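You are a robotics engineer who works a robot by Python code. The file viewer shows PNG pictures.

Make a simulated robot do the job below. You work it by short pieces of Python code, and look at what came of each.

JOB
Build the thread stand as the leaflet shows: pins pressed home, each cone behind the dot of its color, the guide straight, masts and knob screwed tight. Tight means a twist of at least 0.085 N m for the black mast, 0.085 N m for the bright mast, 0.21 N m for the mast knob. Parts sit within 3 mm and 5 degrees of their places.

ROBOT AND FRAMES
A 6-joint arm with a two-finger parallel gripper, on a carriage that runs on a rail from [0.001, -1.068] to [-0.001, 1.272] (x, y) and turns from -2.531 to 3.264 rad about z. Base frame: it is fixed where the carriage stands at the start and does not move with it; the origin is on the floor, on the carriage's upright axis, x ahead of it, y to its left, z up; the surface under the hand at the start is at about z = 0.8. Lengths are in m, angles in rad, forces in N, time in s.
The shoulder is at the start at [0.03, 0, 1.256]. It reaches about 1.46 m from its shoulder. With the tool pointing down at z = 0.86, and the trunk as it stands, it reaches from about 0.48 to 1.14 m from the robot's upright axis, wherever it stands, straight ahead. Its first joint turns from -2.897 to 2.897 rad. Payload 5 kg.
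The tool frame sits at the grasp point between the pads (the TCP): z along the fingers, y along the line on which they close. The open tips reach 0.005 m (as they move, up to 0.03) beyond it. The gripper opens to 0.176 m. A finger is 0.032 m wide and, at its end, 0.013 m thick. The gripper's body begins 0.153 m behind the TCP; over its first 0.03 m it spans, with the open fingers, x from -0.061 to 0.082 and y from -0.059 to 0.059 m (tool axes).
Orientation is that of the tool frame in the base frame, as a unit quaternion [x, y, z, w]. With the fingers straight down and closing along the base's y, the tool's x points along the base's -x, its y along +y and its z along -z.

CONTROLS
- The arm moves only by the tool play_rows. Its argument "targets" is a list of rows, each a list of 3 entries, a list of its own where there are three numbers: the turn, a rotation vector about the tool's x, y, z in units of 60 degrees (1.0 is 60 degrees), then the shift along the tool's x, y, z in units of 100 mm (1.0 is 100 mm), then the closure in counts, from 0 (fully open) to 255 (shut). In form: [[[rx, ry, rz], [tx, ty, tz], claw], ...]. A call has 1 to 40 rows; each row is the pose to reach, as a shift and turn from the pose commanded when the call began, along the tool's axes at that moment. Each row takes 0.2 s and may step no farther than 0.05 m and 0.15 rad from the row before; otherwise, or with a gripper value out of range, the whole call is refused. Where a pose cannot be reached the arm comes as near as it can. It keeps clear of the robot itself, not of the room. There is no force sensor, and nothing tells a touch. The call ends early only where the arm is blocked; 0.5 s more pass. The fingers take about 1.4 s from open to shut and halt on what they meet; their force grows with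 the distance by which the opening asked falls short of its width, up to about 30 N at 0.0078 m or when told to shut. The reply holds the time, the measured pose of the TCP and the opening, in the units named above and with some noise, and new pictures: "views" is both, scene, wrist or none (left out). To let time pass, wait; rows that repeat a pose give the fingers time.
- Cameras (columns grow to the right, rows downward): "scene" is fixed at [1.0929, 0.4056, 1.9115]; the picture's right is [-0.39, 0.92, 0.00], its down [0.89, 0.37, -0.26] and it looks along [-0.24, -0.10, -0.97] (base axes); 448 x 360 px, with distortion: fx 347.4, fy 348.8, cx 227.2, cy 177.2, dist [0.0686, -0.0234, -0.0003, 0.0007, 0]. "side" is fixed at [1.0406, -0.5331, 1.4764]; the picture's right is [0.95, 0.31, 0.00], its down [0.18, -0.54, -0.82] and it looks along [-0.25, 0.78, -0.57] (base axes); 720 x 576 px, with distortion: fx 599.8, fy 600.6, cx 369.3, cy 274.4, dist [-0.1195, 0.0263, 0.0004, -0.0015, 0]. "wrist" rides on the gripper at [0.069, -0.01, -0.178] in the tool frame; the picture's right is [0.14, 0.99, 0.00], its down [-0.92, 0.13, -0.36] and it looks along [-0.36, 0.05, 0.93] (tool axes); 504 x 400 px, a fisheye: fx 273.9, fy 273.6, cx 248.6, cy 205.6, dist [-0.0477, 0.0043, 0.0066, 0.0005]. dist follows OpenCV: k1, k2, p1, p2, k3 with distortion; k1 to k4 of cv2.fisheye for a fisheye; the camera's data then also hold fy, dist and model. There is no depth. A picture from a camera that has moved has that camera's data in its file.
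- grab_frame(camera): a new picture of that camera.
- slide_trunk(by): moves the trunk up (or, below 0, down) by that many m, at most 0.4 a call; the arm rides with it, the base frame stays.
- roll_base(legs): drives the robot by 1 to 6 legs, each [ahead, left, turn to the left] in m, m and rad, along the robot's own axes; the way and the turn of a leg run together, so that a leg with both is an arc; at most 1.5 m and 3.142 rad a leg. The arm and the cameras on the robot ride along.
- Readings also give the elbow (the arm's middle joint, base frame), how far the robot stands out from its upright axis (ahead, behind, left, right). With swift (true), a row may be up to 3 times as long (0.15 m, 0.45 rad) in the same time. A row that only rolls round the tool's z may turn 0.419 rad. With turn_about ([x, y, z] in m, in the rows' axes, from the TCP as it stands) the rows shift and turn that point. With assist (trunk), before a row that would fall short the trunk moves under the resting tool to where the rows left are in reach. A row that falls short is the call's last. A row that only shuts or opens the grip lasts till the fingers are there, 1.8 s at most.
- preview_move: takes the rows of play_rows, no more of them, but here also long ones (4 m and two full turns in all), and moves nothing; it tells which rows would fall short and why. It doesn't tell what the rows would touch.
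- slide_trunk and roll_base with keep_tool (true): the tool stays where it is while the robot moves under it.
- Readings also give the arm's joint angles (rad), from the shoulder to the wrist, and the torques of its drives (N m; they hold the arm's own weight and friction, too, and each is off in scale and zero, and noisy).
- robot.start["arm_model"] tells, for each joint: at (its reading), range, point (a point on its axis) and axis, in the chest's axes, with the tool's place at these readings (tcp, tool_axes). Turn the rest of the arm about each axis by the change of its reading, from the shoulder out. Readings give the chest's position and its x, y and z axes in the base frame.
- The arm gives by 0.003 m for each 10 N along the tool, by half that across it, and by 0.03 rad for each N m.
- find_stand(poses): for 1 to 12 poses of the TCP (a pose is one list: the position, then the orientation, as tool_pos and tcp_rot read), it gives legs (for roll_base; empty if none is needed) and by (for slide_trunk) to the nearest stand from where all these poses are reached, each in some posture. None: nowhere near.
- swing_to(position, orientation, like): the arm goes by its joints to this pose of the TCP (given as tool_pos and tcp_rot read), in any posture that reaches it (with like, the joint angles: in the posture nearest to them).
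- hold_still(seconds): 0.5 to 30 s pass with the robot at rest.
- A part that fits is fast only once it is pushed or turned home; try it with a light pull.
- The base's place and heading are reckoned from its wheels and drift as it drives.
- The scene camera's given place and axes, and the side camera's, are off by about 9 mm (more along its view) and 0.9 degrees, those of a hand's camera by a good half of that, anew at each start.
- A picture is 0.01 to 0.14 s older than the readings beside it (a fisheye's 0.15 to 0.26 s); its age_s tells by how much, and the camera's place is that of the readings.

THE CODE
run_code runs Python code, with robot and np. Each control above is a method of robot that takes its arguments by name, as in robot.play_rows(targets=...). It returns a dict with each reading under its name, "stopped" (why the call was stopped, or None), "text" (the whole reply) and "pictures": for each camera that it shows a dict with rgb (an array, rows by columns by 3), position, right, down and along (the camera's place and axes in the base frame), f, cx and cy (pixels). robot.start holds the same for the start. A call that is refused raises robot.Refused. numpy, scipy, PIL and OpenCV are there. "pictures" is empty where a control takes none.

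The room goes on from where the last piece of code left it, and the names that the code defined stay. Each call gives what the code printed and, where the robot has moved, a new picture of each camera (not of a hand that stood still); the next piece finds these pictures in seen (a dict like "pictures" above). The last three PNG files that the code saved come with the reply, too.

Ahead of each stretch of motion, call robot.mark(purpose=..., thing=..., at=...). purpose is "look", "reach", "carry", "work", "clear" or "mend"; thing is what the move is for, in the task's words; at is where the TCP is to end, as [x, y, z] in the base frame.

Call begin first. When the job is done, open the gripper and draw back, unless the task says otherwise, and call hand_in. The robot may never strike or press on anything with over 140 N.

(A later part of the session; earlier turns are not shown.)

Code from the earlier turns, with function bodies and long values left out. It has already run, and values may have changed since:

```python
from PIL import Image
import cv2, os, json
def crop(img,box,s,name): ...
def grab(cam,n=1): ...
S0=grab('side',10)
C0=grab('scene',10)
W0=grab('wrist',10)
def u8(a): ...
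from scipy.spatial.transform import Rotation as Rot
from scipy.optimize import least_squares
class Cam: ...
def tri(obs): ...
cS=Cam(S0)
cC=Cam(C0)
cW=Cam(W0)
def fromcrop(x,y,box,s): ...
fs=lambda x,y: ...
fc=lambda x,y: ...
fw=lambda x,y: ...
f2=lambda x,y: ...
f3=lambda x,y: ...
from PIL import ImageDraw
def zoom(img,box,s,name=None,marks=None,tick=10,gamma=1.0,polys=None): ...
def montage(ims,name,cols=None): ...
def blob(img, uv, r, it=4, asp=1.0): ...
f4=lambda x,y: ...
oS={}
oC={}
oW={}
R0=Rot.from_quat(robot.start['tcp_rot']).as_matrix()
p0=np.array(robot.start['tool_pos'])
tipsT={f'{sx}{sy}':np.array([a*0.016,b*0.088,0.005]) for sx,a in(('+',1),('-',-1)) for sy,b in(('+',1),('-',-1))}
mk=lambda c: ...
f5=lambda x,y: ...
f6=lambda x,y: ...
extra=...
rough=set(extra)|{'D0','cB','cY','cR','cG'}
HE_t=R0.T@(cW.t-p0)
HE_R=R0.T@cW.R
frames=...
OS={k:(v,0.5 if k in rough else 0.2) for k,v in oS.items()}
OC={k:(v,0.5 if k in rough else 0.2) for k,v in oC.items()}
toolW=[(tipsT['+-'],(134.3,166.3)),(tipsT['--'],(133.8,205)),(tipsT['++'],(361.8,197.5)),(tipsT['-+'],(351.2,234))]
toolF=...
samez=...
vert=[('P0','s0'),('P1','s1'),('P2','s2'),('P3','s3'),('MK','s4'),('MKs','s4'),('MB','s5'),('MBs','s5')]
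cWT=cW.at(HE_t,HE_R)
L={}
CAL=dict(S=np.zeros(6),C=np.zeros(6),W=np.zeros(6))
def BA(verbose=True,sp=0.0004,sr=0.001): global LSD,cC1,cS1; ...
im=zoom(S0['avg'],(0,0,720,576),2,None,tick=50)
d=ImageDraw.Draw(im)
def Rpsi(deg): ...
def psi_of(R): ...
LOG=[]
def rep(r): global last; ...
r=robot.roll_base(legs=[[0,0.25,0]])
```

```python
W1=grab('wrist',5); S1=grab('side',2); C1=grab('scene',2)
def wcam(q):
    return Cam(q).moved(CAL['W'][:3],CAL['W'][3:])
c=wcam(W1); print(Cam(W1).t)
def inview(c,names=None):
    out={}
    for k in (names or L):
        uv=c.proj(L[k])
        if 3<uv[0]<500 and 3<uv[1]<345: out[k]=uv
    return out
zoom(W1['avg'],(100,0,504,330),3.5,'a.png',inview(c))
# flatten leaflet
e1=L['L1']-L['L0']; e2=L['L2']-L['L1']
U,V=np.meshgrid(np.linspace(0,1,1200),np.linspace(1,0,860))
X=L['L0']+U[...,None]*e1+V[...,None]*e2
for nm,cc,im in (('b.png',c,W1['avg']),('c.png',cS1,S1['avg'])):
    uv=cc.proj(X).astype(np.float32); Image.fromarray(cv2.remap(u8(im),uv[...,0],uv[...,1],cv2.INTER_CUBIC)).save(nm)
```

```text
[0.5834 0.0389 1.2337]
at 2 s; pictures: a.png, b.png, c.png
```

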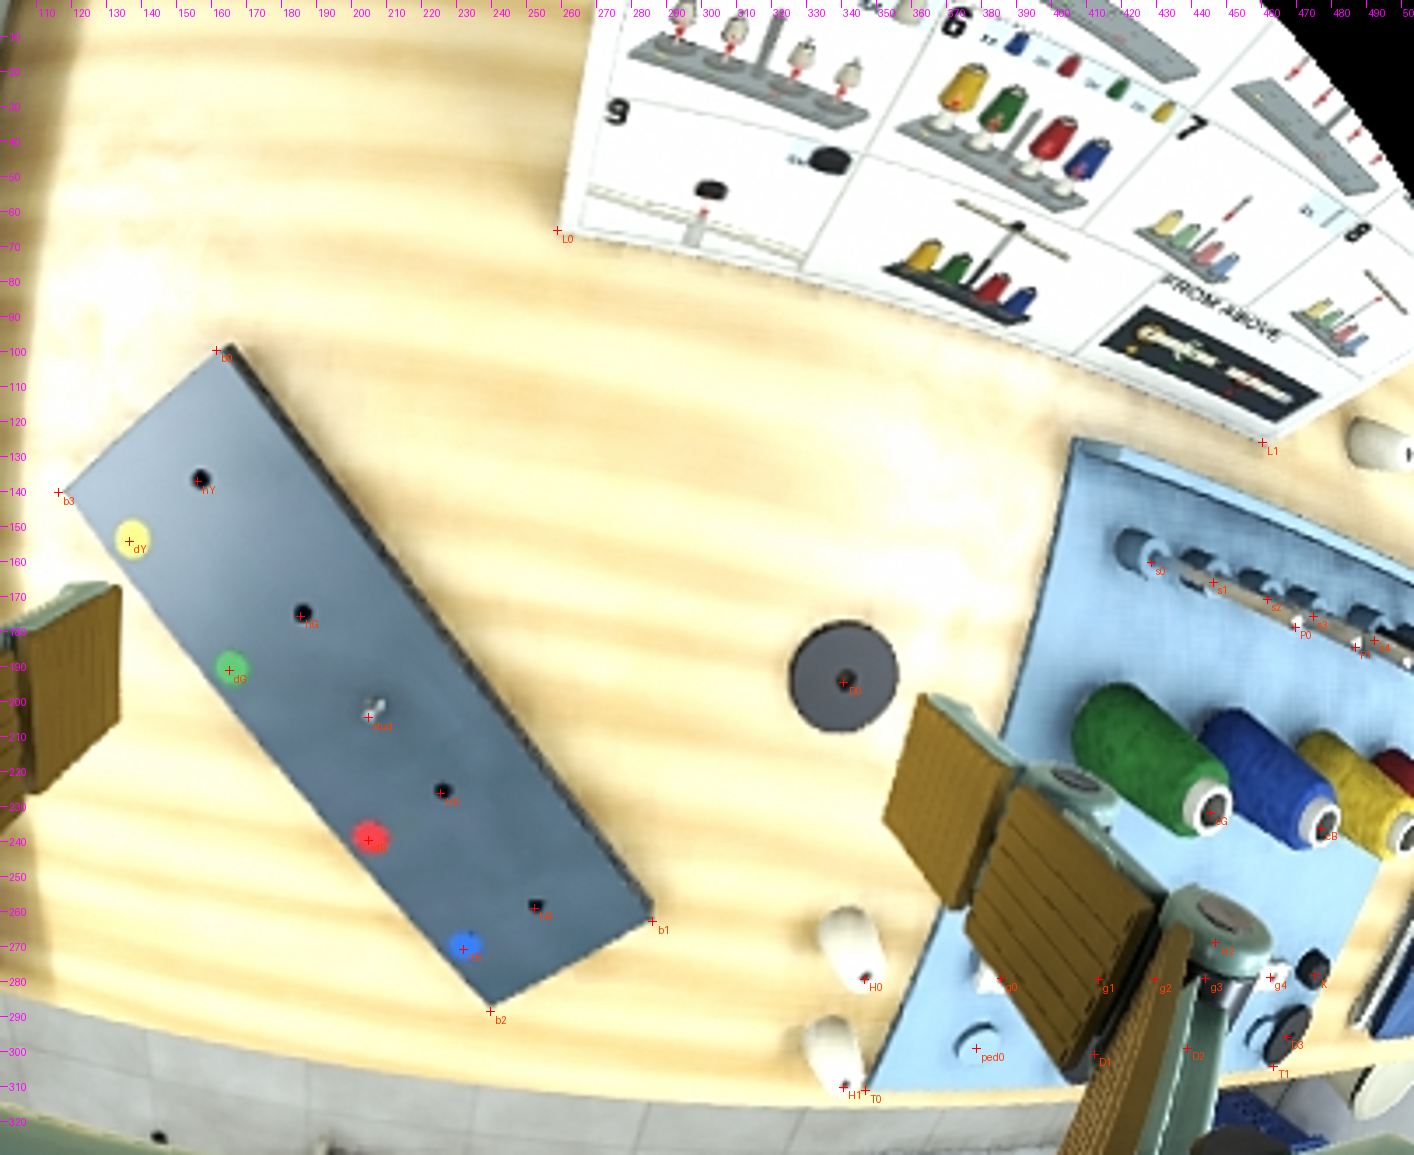

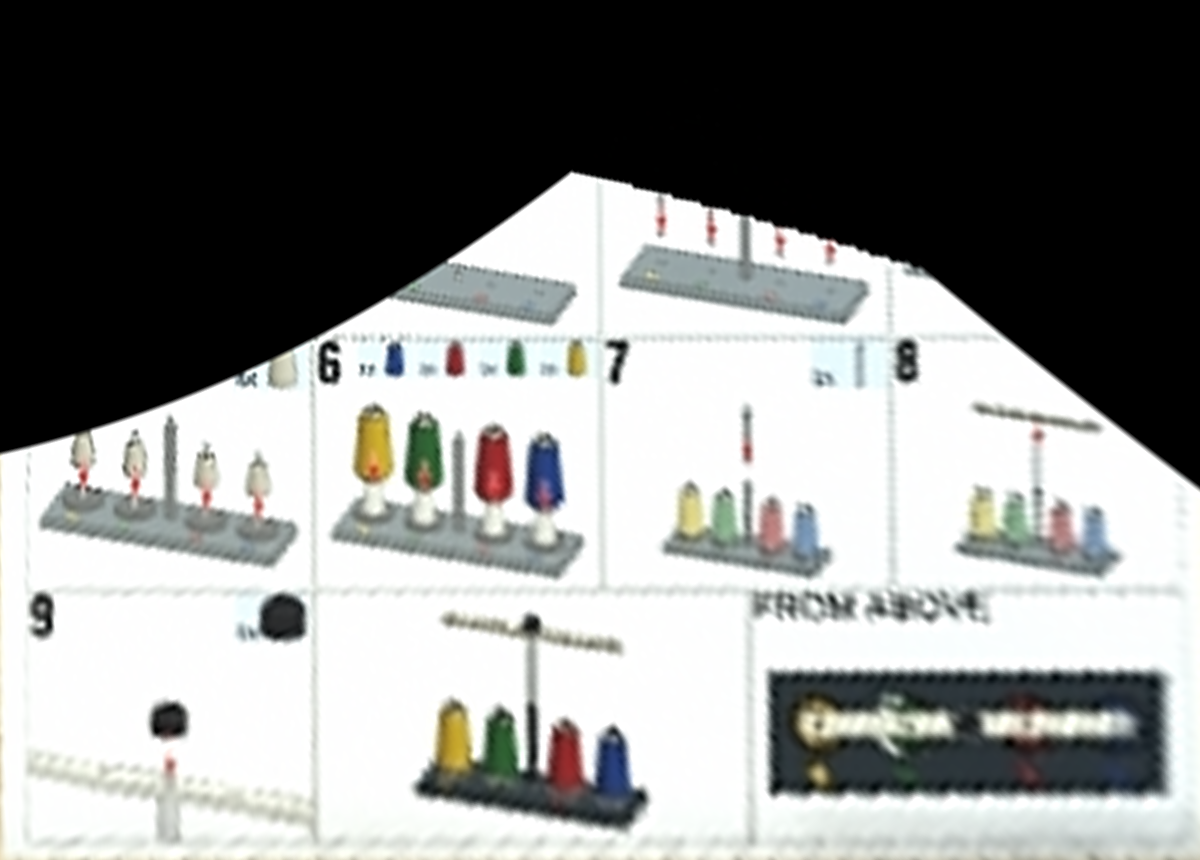

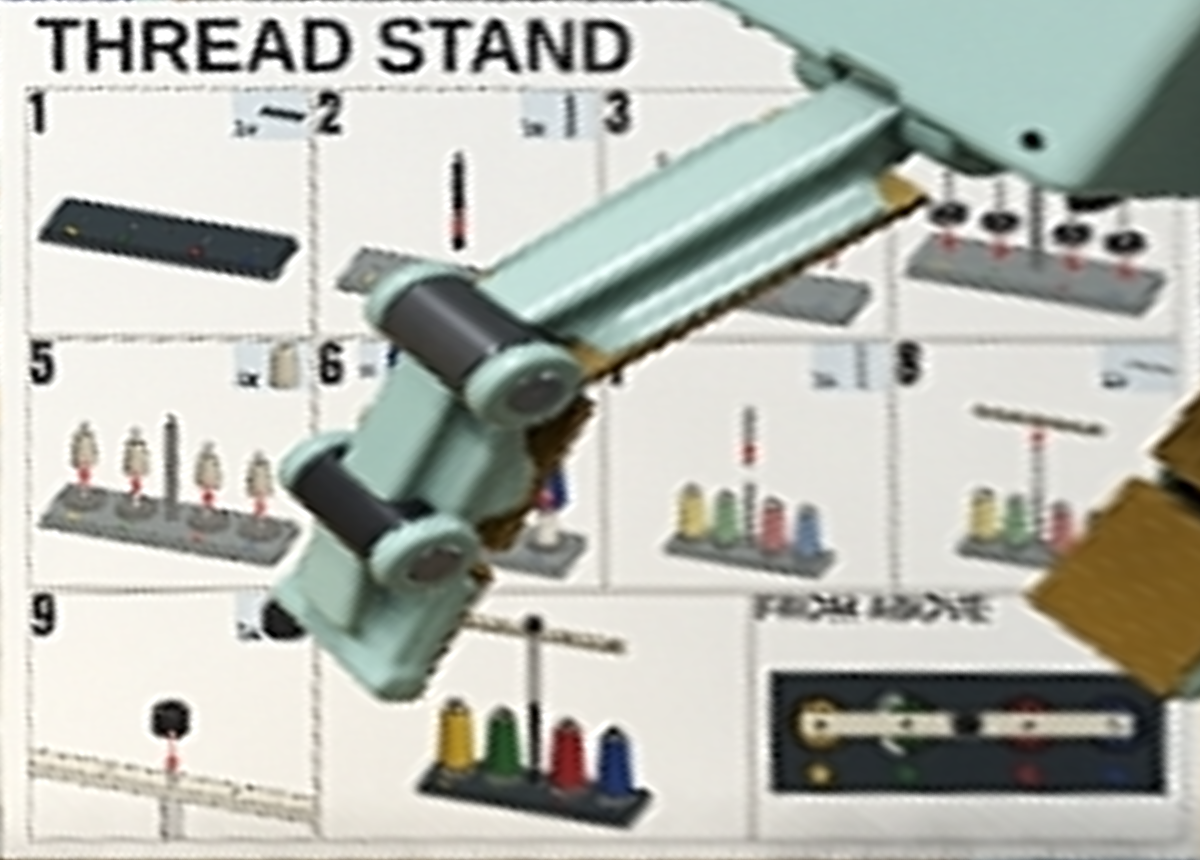

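```python
p0=np.array([0.6527,-0.2022,1.0563]); R0=np.diag([-1.,1,-1])
HE_t=R0.T@(cW.t-p0); HE_R=R0.T@cW.R; cWT=cW.at(HE_t,HE_R)
def tool_of(q):
    c=q if isinstance(q,Cam) else Cam(q); Rt=c.R@HE_R.T; return c.t-Rt@HE_t,Rt
RAD=dict(h=0.0045,d=0.0095,D=0.0045,g=0.003,H=0.004,c=0.008)
def autoobs(q,names,sg=0.25,cam=None):
    c=cam or wcam(q); o={}
    for k in names:
        uv=c.proj(L[k]); v=L[k]-c.t; dist=np.linalg.norm(v); r=RAD[k[0]]*c.fx/dist
        o[k]=(blob(q['avg'],uv,r*1.25+1.3),sg)
    return o
f7=lambda x,y:fromcrop(x,y,(100,0),3.5)
o=autoobs(W1,['hY','hG','hR','hB','dY','dG','dR','dB']); o.update(autoobs(W1,['D0','H0','H1'],0.4))
o.update({k:(f7(*v),0.6) for k,v in dict(cG=(1213,811),cB=(1325,826),P0=(1298,622),P1=(1357,641),b3=(62,491),b2=(491,1006),b1=(653,918),b0=(220,350),T0=(866,1090),ped0=(979,1047),g4=(1272,975),D3=(1288,1035),L1=(1265,437)).items()})
frames['f1']=dict(cam=Cam(W1),obs=o); frames['f0']['w']=3
toolF=[('S','f0',tipsT['++'],(138,318.3)),('S','f0',tipsT['-+'],(162.3,324)),('S','f0',tipsT['--'],(53.8,442.7)),('C','f0',tipsT['+-'],(68.2,11)),('C','f0',tipsT['--'],(63,19.7))]
def BA(verbose=True,sp=0.0003,sr=0.0006):
    global cS1,cC1,LSD,cWT1
    fn=list(frames); cnt={}
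    for d in [OS,OC]+[frames[f]['obs'] for f in fn]:
        for k in d: cnt[k]=cnt.get(k,0)+1
    names=[k for k in cnt if cnt[k]>1]
    for k in names:
        if k not in L:
            L[k]=tri([(c,d[k][0]) for c,d in [(cS1,OS),(cC1,OC)]+[(frames[f]['cam'].moved(CAL['W'][:3],CAL['W'][3:]),frames[f]['obs']) for f in fn] if k in d])[0]
    ix={k:i for i,k in enumerate(names)}; nf=len(fn)
    x0=np.r_[CAL['S'],CAL['C'],CAL['W'],np.concatenate([frames[f].get('e',np.zeros(6)) for f in fn]),np.concatenate([L[k] for k in names])]
    def pack(d):
        ks=[k for k in d if k in ix]; return ks,np.array([ix[k] for k in ks],int),np.array([d[k][0] for k in ks]).reshape(-1,2),np.array([d[k][1] for k in ks]).reshape(-1,1)
    pk=[pack(OS),pack(OC)]+[pack(frames[f]['obs']) for f in fn]
    tp=[tool_of(frames[f]['cam']) for f in fn]
    def cams(x):
        cs=[cS.moved(x[0:3],x[3:6]),cC.moved(x[6:9],x[9:12])]; cw=cWT.moved(x[12:15],x[15:18]); T={}
        dRs=Rot.from_rotvec(x[18:18+6*nf].reshape(-1,6)[:,3:]).as_matrix()
        for j,f in enumerate(fn):
            pt=tp[j][0]+x[18+6*j:21+6*j]; Rt=dRs[j]@tp[j][1]; T[f]=(pt,Rt)
            cs.append(cw.at(pt+Rt@cw.t,Rt@cw.R))
        return cs,cw,T
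    def res(x):
        X=x[18+6*nf:].reshape(-1,3); cs,cw,T=cams(x); r=[]
        for c,(ks,ii,uv,sg) in zip(cs,pk):
            if len(ks): r.append(((c.proj(X[ii])-uv)/sg).ravel())
        r+= [x[0:3]/[.006,.006,.009],x[3:6]/.011,x[6:9]/[.006,.006,.009],x[9:12]/.011,x[12:15]/[.003,.003,.005],x[15:18]/.006]
        for j,f in enumerate(fn):
            w=frames[f].get('w',1); r.append(x[18+6*j:24+6*j]/np.array([sp*w,sp*w,sp,sr,sr,sr*w]))
        r.append((cw.proj(np.array([a for a,b in toolW]))-np.array([b for a,b in toolW])).ravel()/1.2)
        for n,f,a,b in toolF: r.append((cs[n=='C'].proj(T[f][0]+T[f][1]@a)-b)/1.0)
        for g in samez:
            z=np.array([X[ix[k],2] for k in g if k in ix]); r.append((z-z.mean())/0.0002)
        for a,b in vert:
            if a in ix and b in ix: r.append((X[ix[a],:2]-X[ix[b],:2])/0.001)
        return np.concatenate(r)
    s=least_squares(res,x0,x_scale=0.001,loss='soft_l1',f_scale=2.0,max_nfev=15); x=s.x
    CAL.update(S=x[:6],C=x[6:12],W=x[12:18]); cs,cWT1,T=cams(x); cS1,cC1=cs[:2]
    sd=np.sqrt(np.diag(np.linalg.inv(s.jac.T@s.jac)))
    for k in names: L[k]=x[18+6*nf:].reshape(-1,3)[ix[k]].copy()
    for j,f in enumerate(fn): frames[f]['fit']=cs[2+j]; frames[f]['e']=x[18+6*j:24+6*j]
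    LSD={k:sd[18+6*nf:].reshape(-1,3)[ix[k]] for k in names}
    if verbose:
        print('cost',s.cost,'n',len(s.fun)-len(x)); 
        for i,n in enumerate('SCW'): print(n,CAL[n],'+-',sd[6*i:6*i+6])
        for n,c,(ks,ii,uv,sg) in zip(['S','C']+fn,cs,pk):
            if not len(ks): continue
            e=c.proj(np.array([L[k] for k in ks]))-uv
            print(n,len(ks),'rms %.2f'%np.sqrt((e**2).mean()),[(k,np.round(a,1).tolist()) for k,a,g in zip(ks,e,sg) if np.abs(a).max()>3*g[0]], (frames[n]['e']*1000).round(2) if n in frames else '')
        print('toolW',(cWT1.proj(np.array([a for a,b in toolW]))-np.array([b for a,b in toolW])).round(1).tolist())
        print('toolF',[(cs[n=='C'].proj(T[f][0]+T[f][1]@a)-b).round(1).tolist() for n,f,a,b in toolF])
BA()
def showL(ks):
    for k in ks.split(): print(k,L[k],(LSD[k]*1000).round(1))
showL('hY hB stud MK MKs P0 T0 D0')
print(tool_of(W1))
CMD=dict(p=tool_of(W1)[0],R=tool_of(W1)[1],g=0.0)
def make_path(wps,acc=0.018,v_end=0.0):
    """wps: dicts p,psi (deg, unwrapped) or R, g (counts), v (max m per row on the leg to it), r (corner radius), w (max rad per row)"""
    P=[CMD['p'].copy()];PS=[CMD['psi']];TL=[CMD['tilt'].copy()];G=[CMD['g']];V=[0];Wm=[0];Rr=[0]
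    for w in wps:
        P.append(np.array(w.get('p',P[-1]),float));PS.append(w.get('psi',PS[-1]));TL.append(np.array(w.get('tilt',TL[-1]),float));G.append(w.get('g',G[-1]));V.append(w.get('v',0.047));Wm.append(w.get('w',0.142));Rr.append(w.get('r',0.03))
    Q=np.c_[np.array(P),np.radians(PS),np.array(TL),G]; n=len(Q)
    ln=lambda a,b:max(np.linalg.norm((b-a)[:3]),np.linalg.norm((b-a)[3:6])*0.33,1e-6)
    pts=[Q[0]];vv=[];ww=[]; cur=Q[0]
    for i in range(1,n):
        if i<n-1 and Rr[i]>0:
            l1=ln(Q[i-1],Q[i]);l2=ln(Q[i],Q[i+1]); a=Q[i]+(Q[i-1]-Q[i])*min(Rr[i]/l1,0.5 if i>1 else 1); b=Q[i]+(Q[i+1]-Q[i])*min(Rr[i]/l2,0.5)
        else: a=b=Q[i]
        for s in np.linspace(0,1,121)[1:]: pts.append(cur+(a-cur)*s);vv.append(V[i]);ww.append(Wm[i])
        if b is not a:
            for s in np.linspace(0,1,61)[1:]: pts.append((1-s)**2*a+2*s*(1-s)*Q[i]+s*s*b);vv.append(max(V[i],V[i+1]));ww.append(min(Wm[i],Wm[i+1]))
        cur=b
    pts=np.array(pts); d=np.diff(pts,axis=0); dp=np.linalg.norm(d[:,:3],axis=1); dr=np.linalg.norm(d[:,3:6],axis=1); ds=np.maximum(np.maximum(dp,dr*0.33),1e-9)
    vm=ds/np.maximum(np.maximum(dp/np.array(vv),dr/np.array(ww)),1e-9/0.047)
    v=np.r_[0.008,np.minimum(vm[:-1],vm[1:]),0.004]; v[0]=min(v[0],vm[0]); v[-1]=min(v[-1],vm[-1])
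    for i in range(len(ds)): v[i+1]=min(v[i+1],np.sqrt(v[i]**2+2*acc*ds[i]))
    for i in range(len(ds))[::-1]: v[i]=min(v[i],np.sqrt(v[i+1]**2+2*acc*ds[i]))
    t=np.r_[0,np.cumsum(ds/np.minimum((v[1:]+v[:-1])/2,vm))]; N=max(1,int(np.ceil(t[-1])))
    ts=np.linspace(0,t[-1],N+1)[1:]
    return np.stack([np.interp(ts,t,pts[:,j]) for j in range(7)],1)
CMD['psi']=psi_of(CMD['R']); CMD['tilt']=np.zeros(2)
def Rq(q): return Rot.from_rotvec([q[4],q[5],0]).as_matrix()@Rpsi(np.degrees(q[3]))
def rows_of(Qs):
    return [[(Rot.from_matrix(CMD['R'].T@Rq(q)).as_rotvec()/np.radians(60)).tolist(),(CMD['R'].T@(q[:3]-CMD['p'])*10).tolist(),float(np.clip(q[6],0,255))] for q in Qs]
def play(Qs,quiet=False,**kw):
    Qs=np.array(Qs,float)
    for i in range(0,len(Qs),40):
        ch=Qs[i:i+40]; r=robot.play_rows(targets=rows_of(ch),**kw); q=ch[-1]
        CMD.update(p=q[:3].copy(),R=Rq(q),psi=np.degrees(q[3]),tilt=q[4:6].copy(),g=q[6])
        if not quiet or r['stopped']: print(len(ch),'rows; cmd',CMD['p'],'psi %.1f'%CMD['psi']); rep(r)
        else: LOG.append({k:v for k,v in r.items() if k!='pictures'})
        if r['stopped']: print(r['text']); raise RuntimeError('stopped')
    return r
def go(*wps,**kw): return play(make_path(wps),**kw)
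def here(g=None): return np.r_[CMD['p'],np.radians(CMD['psi']),CMD['tilt'],CMD['g'] if g is None else g]
Qs=make_path([dict(p=[0.66,0.36,1.06],psi=60,g=150)]); print(len(Qs)); print(robot.preview_move(targets=rows_of(Qs))['text'])
```

```text
cost 45.00303107596284 n 207
S [0.0044 0.004  0.0078 0.0029 0.0012 0.0031] +- [0.0022 0.0013 0.0024 0.0014 0.0026 0.0019]
C [-0.005   0.0003  0.0018 -0.0129 -0.0062 -0.0148] +- [0.0035 0.0033 0.0033 0.0029 0.0028 0.0027]
W [ 0.0026  0.002  -0.0054  0.0017 -0.0037 -0.0055] +- [0.0007 0.0007 0.0008 0.0022 0.0021 0.0025]
S 51 rms 0.17 [] 
C 51 rms 0.29 [] 
f0 18 rms 0.47 [] [-0.82  0.39 -0.06  0.13  0.14  0.83]
f1 24 rms 0.22 [] [ 0.07 -0.04  0.07 -0.17 -0.11 -0.04]
toolW [[-0.3, -0.1], [-0.0, 0.3], [-0.3, 0.1], [-0.5, 0.1]]
toolF [[0.3, 0.3], [-0.2, 0.3], [0.2, -1.0], [1.0, -0.4], [0.5, 0.0]]
hY [ 0.6476 -0.1004  0.8193] [0.8 0.8 1.2]
hB [0.8434 0.084  0.8193] [1.  0.9 1.2]
stud [ 0.7454 -0.0075  0.8329] [1.  1.1 1.7]
MK [0.6021 0.5919 0.9722] [1.9 2.5 1.7]
MKs [0.6022 0.5924 0.9594] [1.9 2.5 1.8]
P0 [0.603  0.3697 0.9495] [1.3 1.8 1.3]
T0 [0.97   0.3214 0.8061] [1.7 1.9 1.8]
D0 [0.7035 0.2188 0.8065] [1.1 1.3 1.7]
(array([0.6517, 0.0486, 1.0562]), array([[-1.    , -0.0018, -0.0013],
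       [-0.0018,  1.    , -0.0023],
       [ 0.0014, -0.0023, -1.    ]]))
10
every row is in reach
at 2 s; pictures: scene, wrist, side
```

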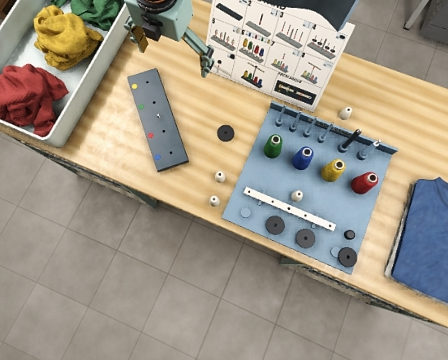

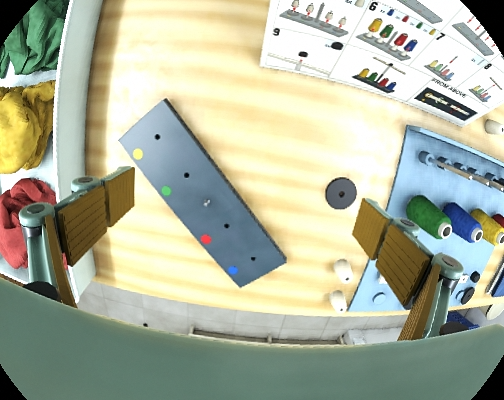

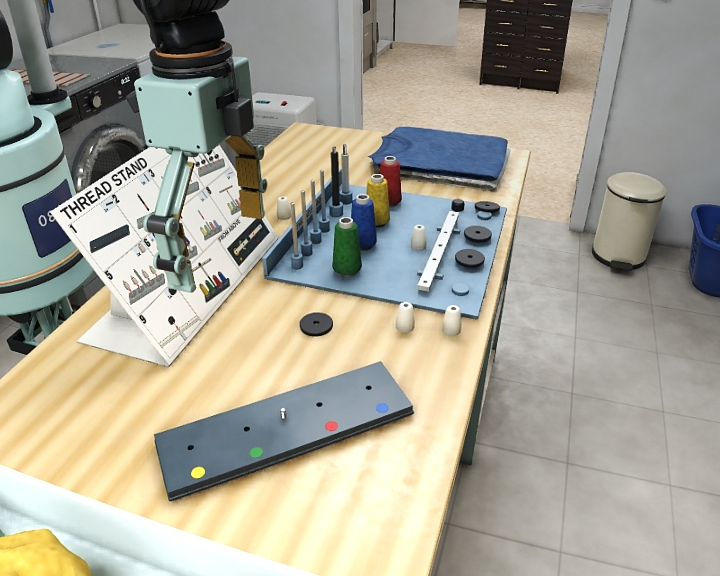

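```python
CMD.update(p=np.array([0.6522,0.0480,1.0563]),psi=-0.05,R=Rpsi(-0.05))
robot.mark(purpose='reach',thing='black mast',at=[0.635,0.28,1.05])
r=go(dict(p=[0.635,0.28,1.05],psi=58,g=110,v=0.035))
W2=grab('wrist',4); S2=grab('side',1); C2=grab('scene',1)
print(tool_of(W2),psi_of(tool_of(W2)[1]))
c=wcam(W2); zoom(W2['avg'],(0,0,504,340),3,'a.png',inview(c),tick=20)
zoom(C2['avg'],(150,0,400,150),5,'b.png')
```

```text
10 rows; cmd [0.635 0.28  1.05 ] psi 58.0
t 4.7 stop None pos [0.6347, 0.2813, 1.0489] psi 58.31 zax [-0.0017 -0.001  -1.    ] w 0.1005
   q [-0.051, 0.536, 0.0, 2.178, -0.002, 0.429, -0.963] tau [3.57, -41.41, 2.39, -11.22, 0.08, 0.07, -1.25] chest [-0.0001, 0.2497, 1.2566]
(array([0.635 , 0.2802, 1.0487]), array([[-0.5277, -0.8494, -0.0006],
       [-0.8494,  0.5277, -0.001 ],
       [ 0.0012,  0.    , -1.    ]])) 58.15180625602355
at 5 s; pictures: scene, wrist, side, a.png, b.png
```

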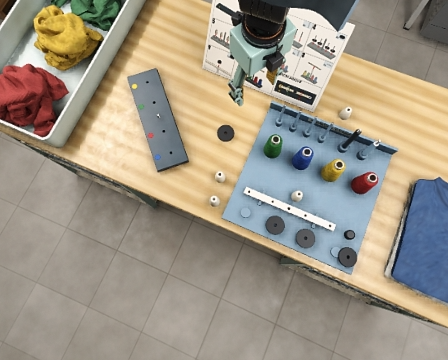

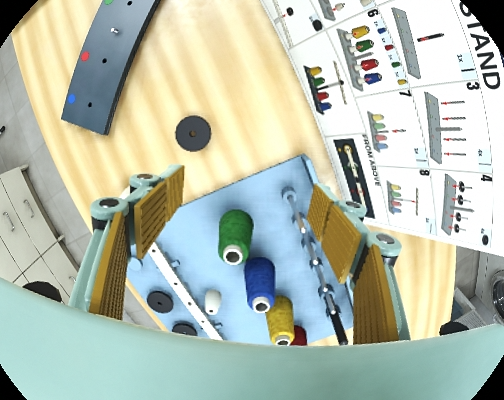

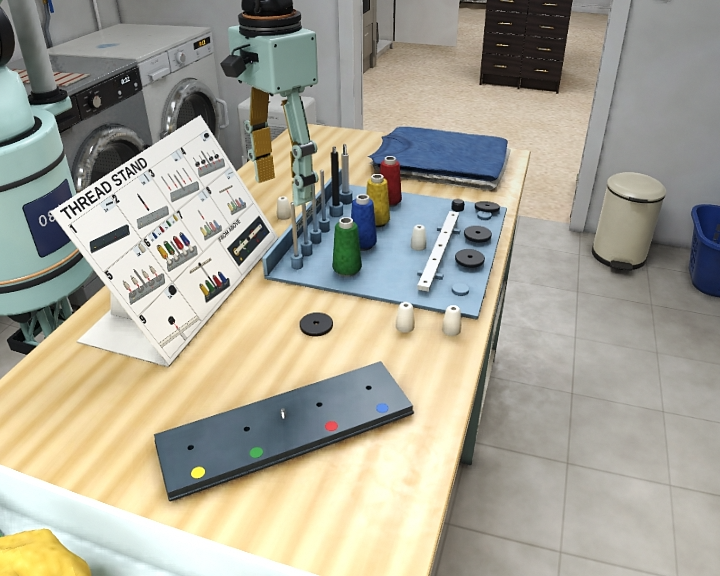

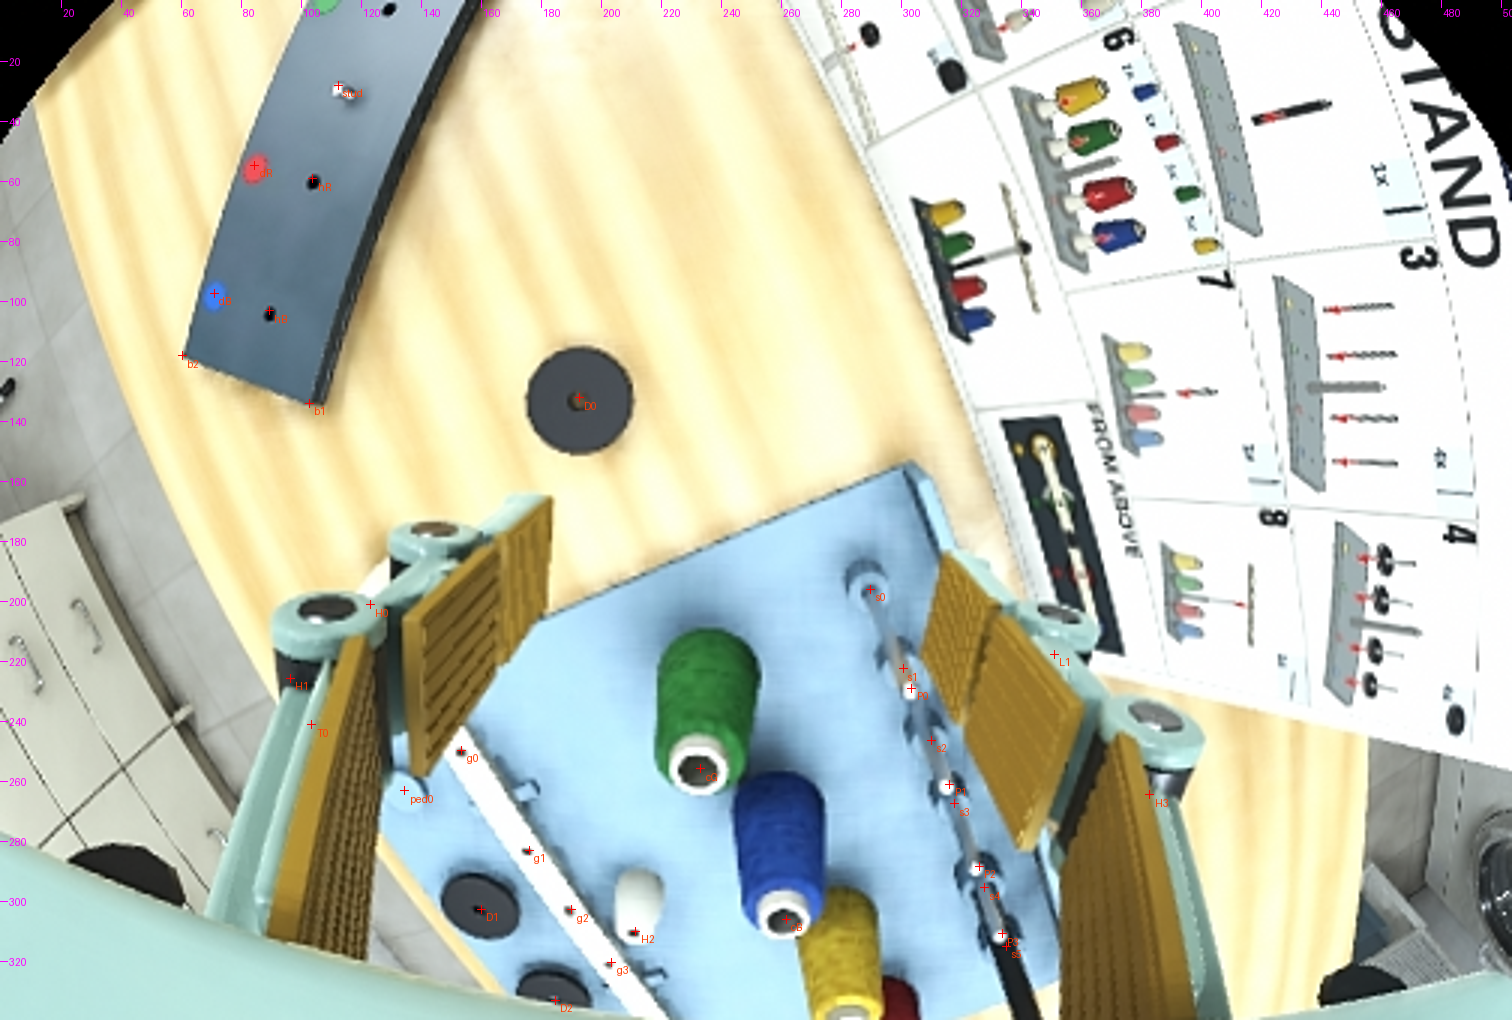

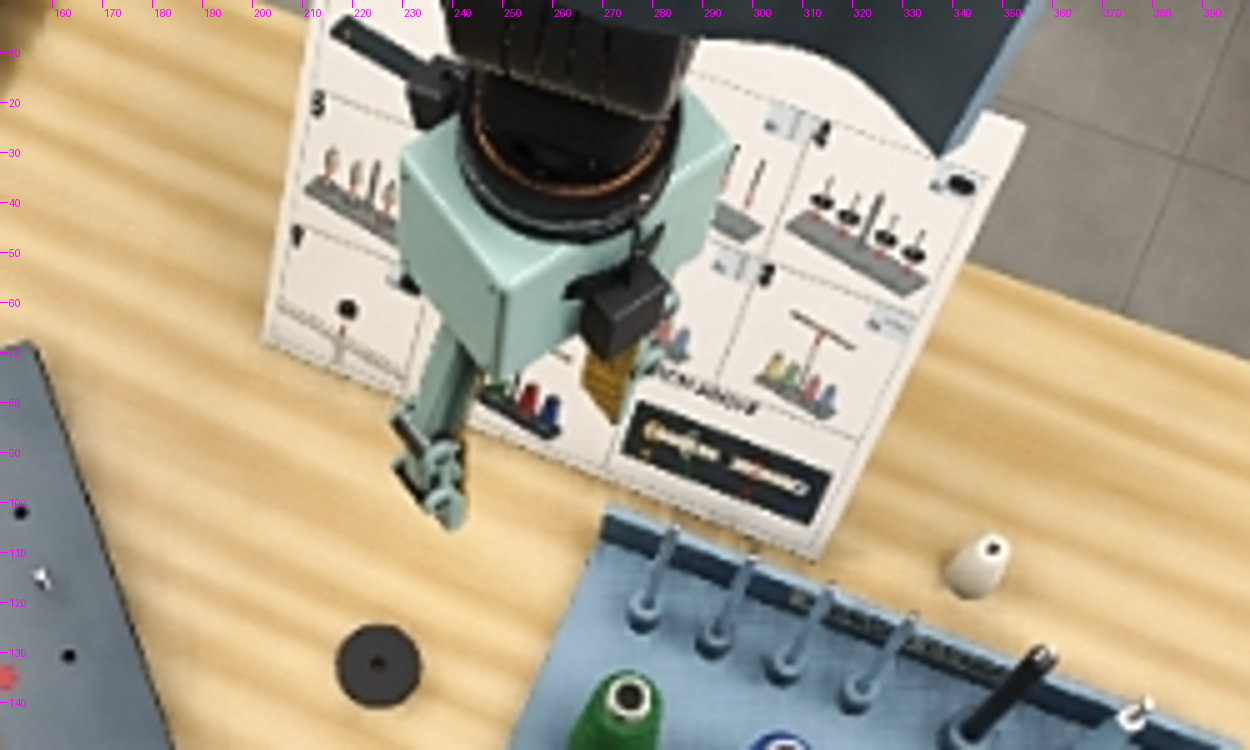

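```python
f8=lambda x,y:fromcrop(x,y,(0,0),3)
o=autoobs(W2,['hR','hB','dR','dB']); o.update(autoobs(W2,['g0','g1','g2','g3','H2','D1','D2'],0.4))
o['D0']=(blob(W2['avg'],f8(581,401),23),0.8)
o.update({k:(f8(*v),0.6) for k,v in dict(cG=(698,770),cB=(785,921),P0=(911,690),P1=(948,787),P2=(979,868),P3=(1001,936),b2=(184,357),b1=(311,404),stud=(339,89),hG=(389,9)).items()})
frames['f2']=dict(cam=Cam(W2),obs=o); BA(); showL('hY hB stud MK MKs P0 T0 D0')
G=lambda w:255*(1-w/0.176)
robot.mark(purpose='reach',thing='black mast',at=[0.602,0.592,1.025])
r=go(dict(p=[L['MKs'][0],L['MKs'][1],1.025],psi=135,g=G(0.040)))
W3=grab('wrist',5); S3=grab('side',2); C3=grab('scene',1)
print(tool_of(W3),psi_of(tool_of(W3)[1]))
c=wcam(W3); zoom(W3['avg'],(0,0,504,340),3,'a.png',inview(c),tick=20)
zoom(S3['avg'],(270,60,400,240),6,'b.png')
```

```text
cost 60.80393707754314 n 251
S [0.0032 0.0044 0.0066 0.0029 0.0033 0.0045] +- [0.0019 0.0011 0.002  0.0011 0.0019 0.0016]
C [-0.0074  0.0023  0.0014 -0.012  -0.0044 -0.0123] +- [0.0033 0.0032 0.0024 0.0028 0.0027 0.002 ]
W [ 0.0031  0.0022 -0.0057  0.0028 -0.0044 -0.0031] +- [0.0005 0.0006 0.0007 0.0015 0.0014 0.0018]
S 51 rms 0.18 [] 
C 51 rms 0.30 [] 
f0 18 rms 0.46 [] [-1.23  0.09 -0.1   0.09  0.18  0.35]
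f1 24 rms 0.23 [] [ 0.24  0.07  0.01 -0.08 -0.29 -0.14]
f2 22 rms 0.31 [] [-0.13 -0.07  0.1  -0.13  0.07  0.09]
toolW [[-0.7, 0.2], [-0.2, 0.6], [-0.9, -0.2], [-0.9, -0.1]]
toolF [[-0.0, 0.4], [-0.4, 0.3], [0.3, -1.0], [0.7, -0.5], [0.3, -0.1]]
hY [ 0.6471 -0.1001  0.8185] [0.7 0.7 1. ]
hB [0.8437 0.0843 0.8185] [0.9 0.7 1. ]
stud [ 0.7453 -0.007   0.8317] [0.9 0.9 1.3]
MK [0.6037 0.5927 0.972 ] [1.3 1.7 1.7]
MKs [0.6038 0.5933 0.9592] [1.3 1.8 1.7]
P0 [0.6036 0.3705 0.9492] [0.8 1.  1.2]
T0 [0.9712 0.3213 0.8057] [1.3 1.5 1.6]
D0 [0.7039 0.2196 0.8057] [0.8 0.9 1.5]
12 rows; cmd [0.6038 0.5933 1.025 ] psi 135.0
t 8.0 stop None pos [0.6041, 0.5917, 1.0247] psi 135.08 zax [-0.0012 -0.0082 -1.    ] w 0.0396
   q [-0.539, 0.625, 0.0, 2.047, -0.01, 0.473, -1.812] tau [3.73, -45.98, 2.23, -11.63, 0.28, -0.11, -1.32] chest [-0.0003, 0.2497, 1.2566]
(array([0.6029, 0.5912, 1.025 ]), array([[ 0.7094, -0.7048, -0.0005],
       [-0.7048, -0.7094, -0.0041],
       [ 0.0025,  0.0032, -1.    ]])) 135.18306906455925
at 8 s; pictures: scene, wrist, side, a.png, b.png
```

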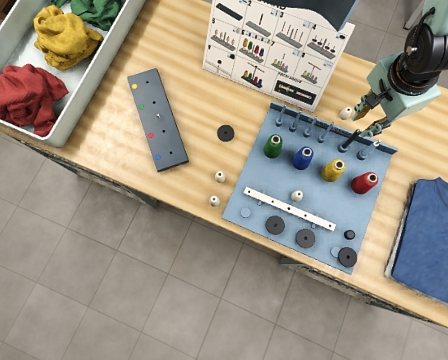

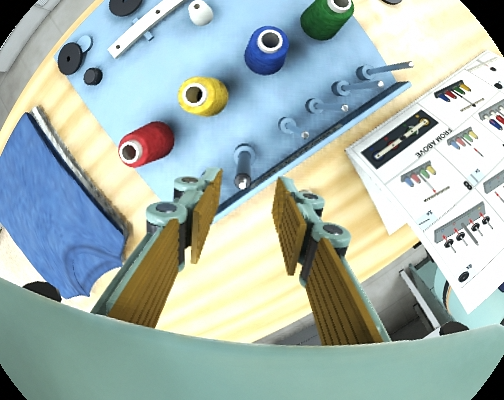

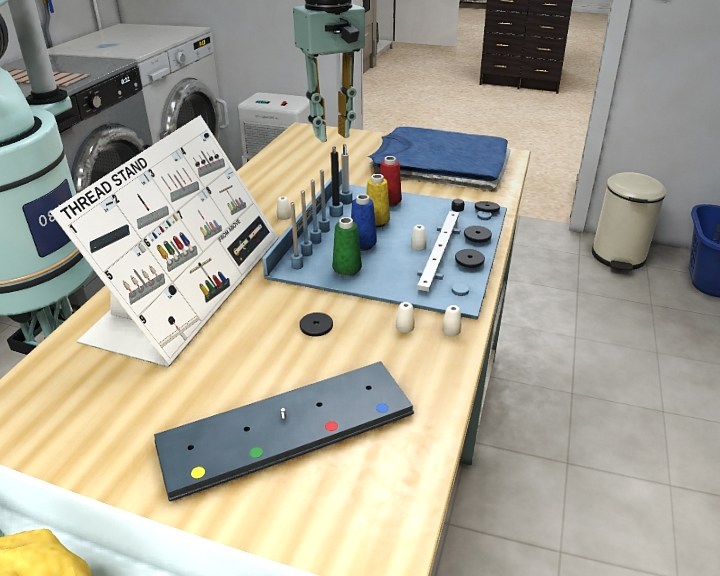

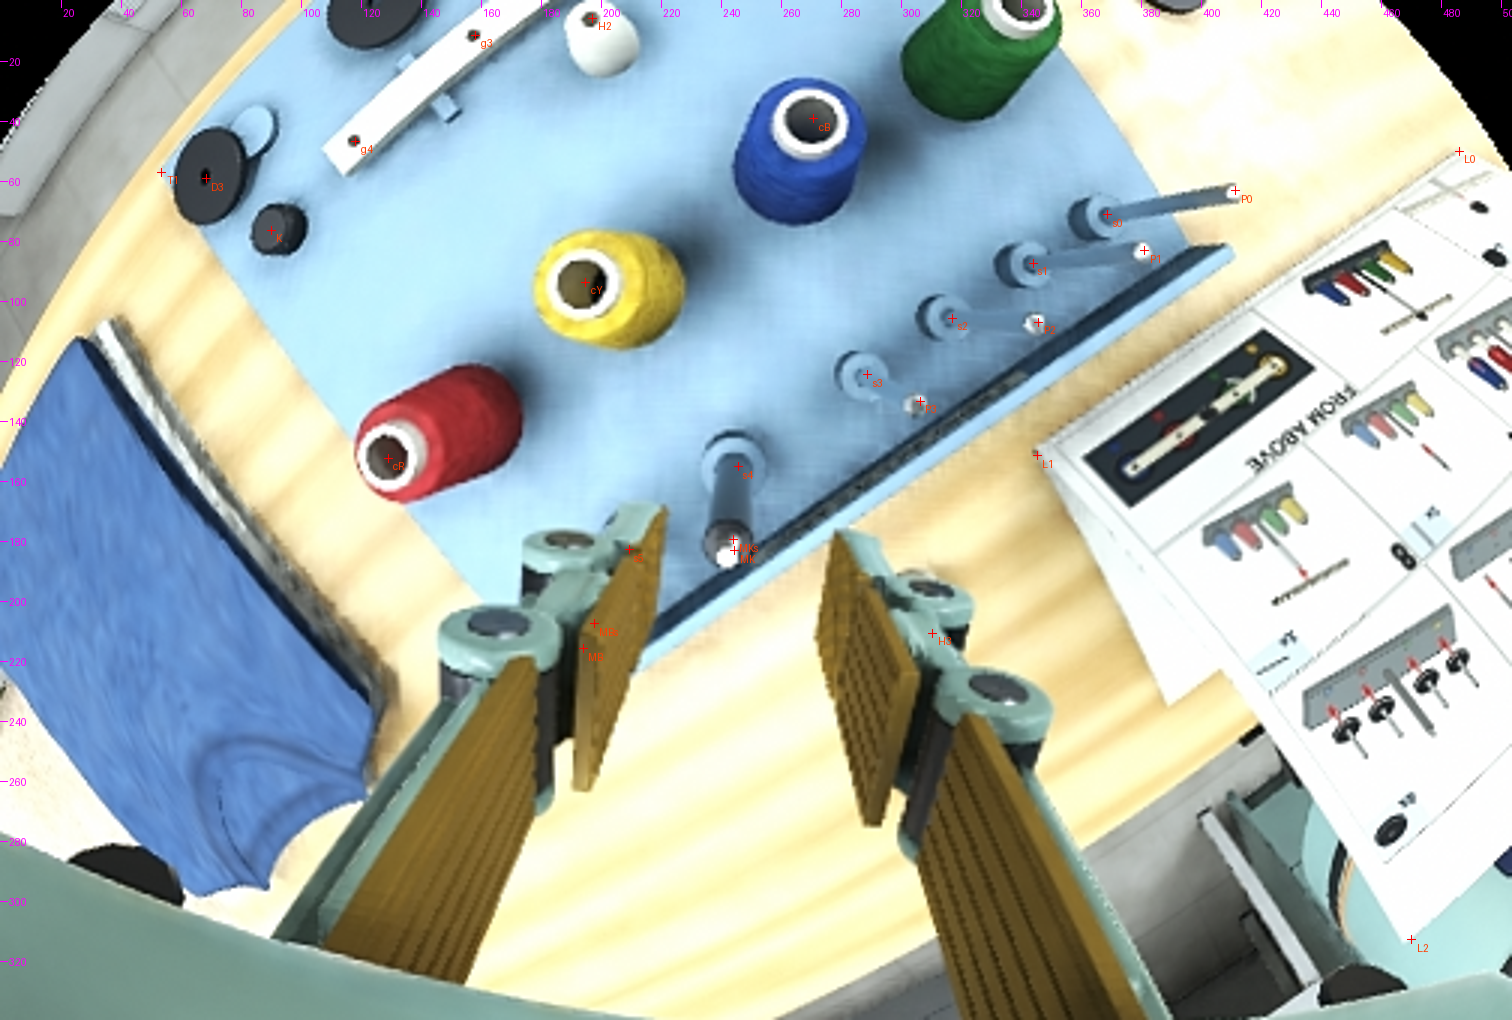

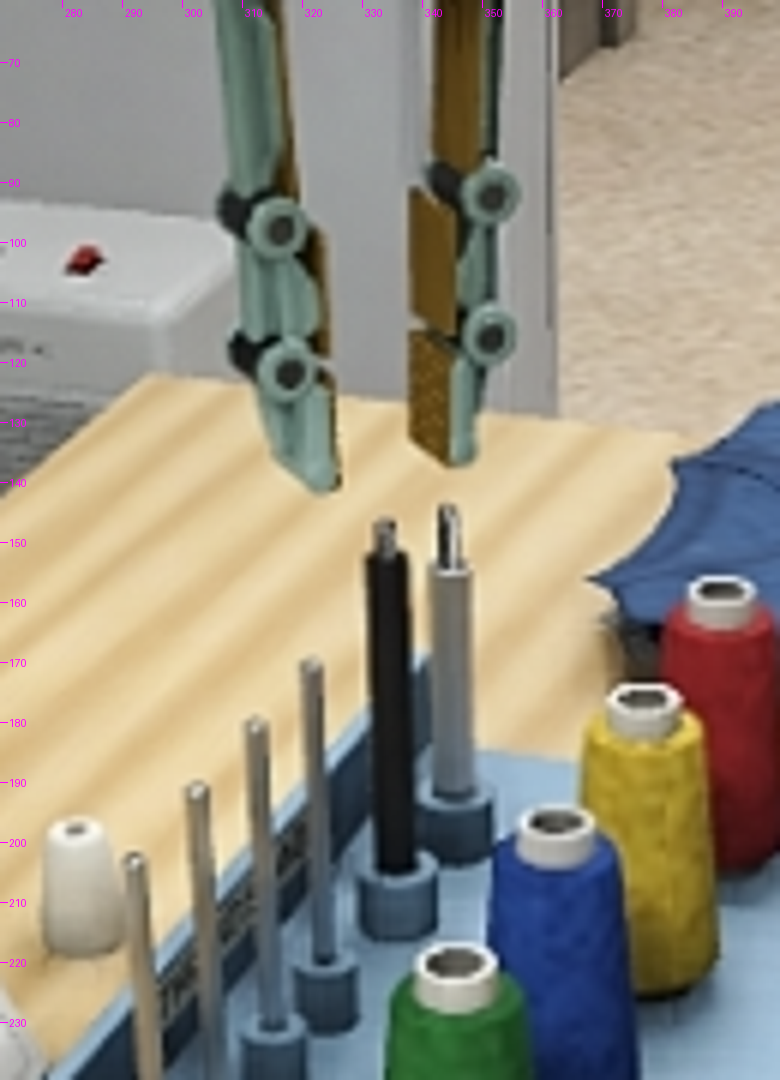

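```python
zoom(W3['avg'],(215,135,275,200),14,'a.png',inview(c,['MK','MKs','s4']),tick=5)
zoom(W3['avg'],(270,50,420,150),9,'b.png',inview(c,['P0','P1','P2','P3','s0','s1','s2','s3']),tick=10)
zoom(W3['avg'],(45,0,295,175),5.5,'c.png',None,tick=10)
```

```text
at 8 s; pictures: a.png, b.png, c.png
```

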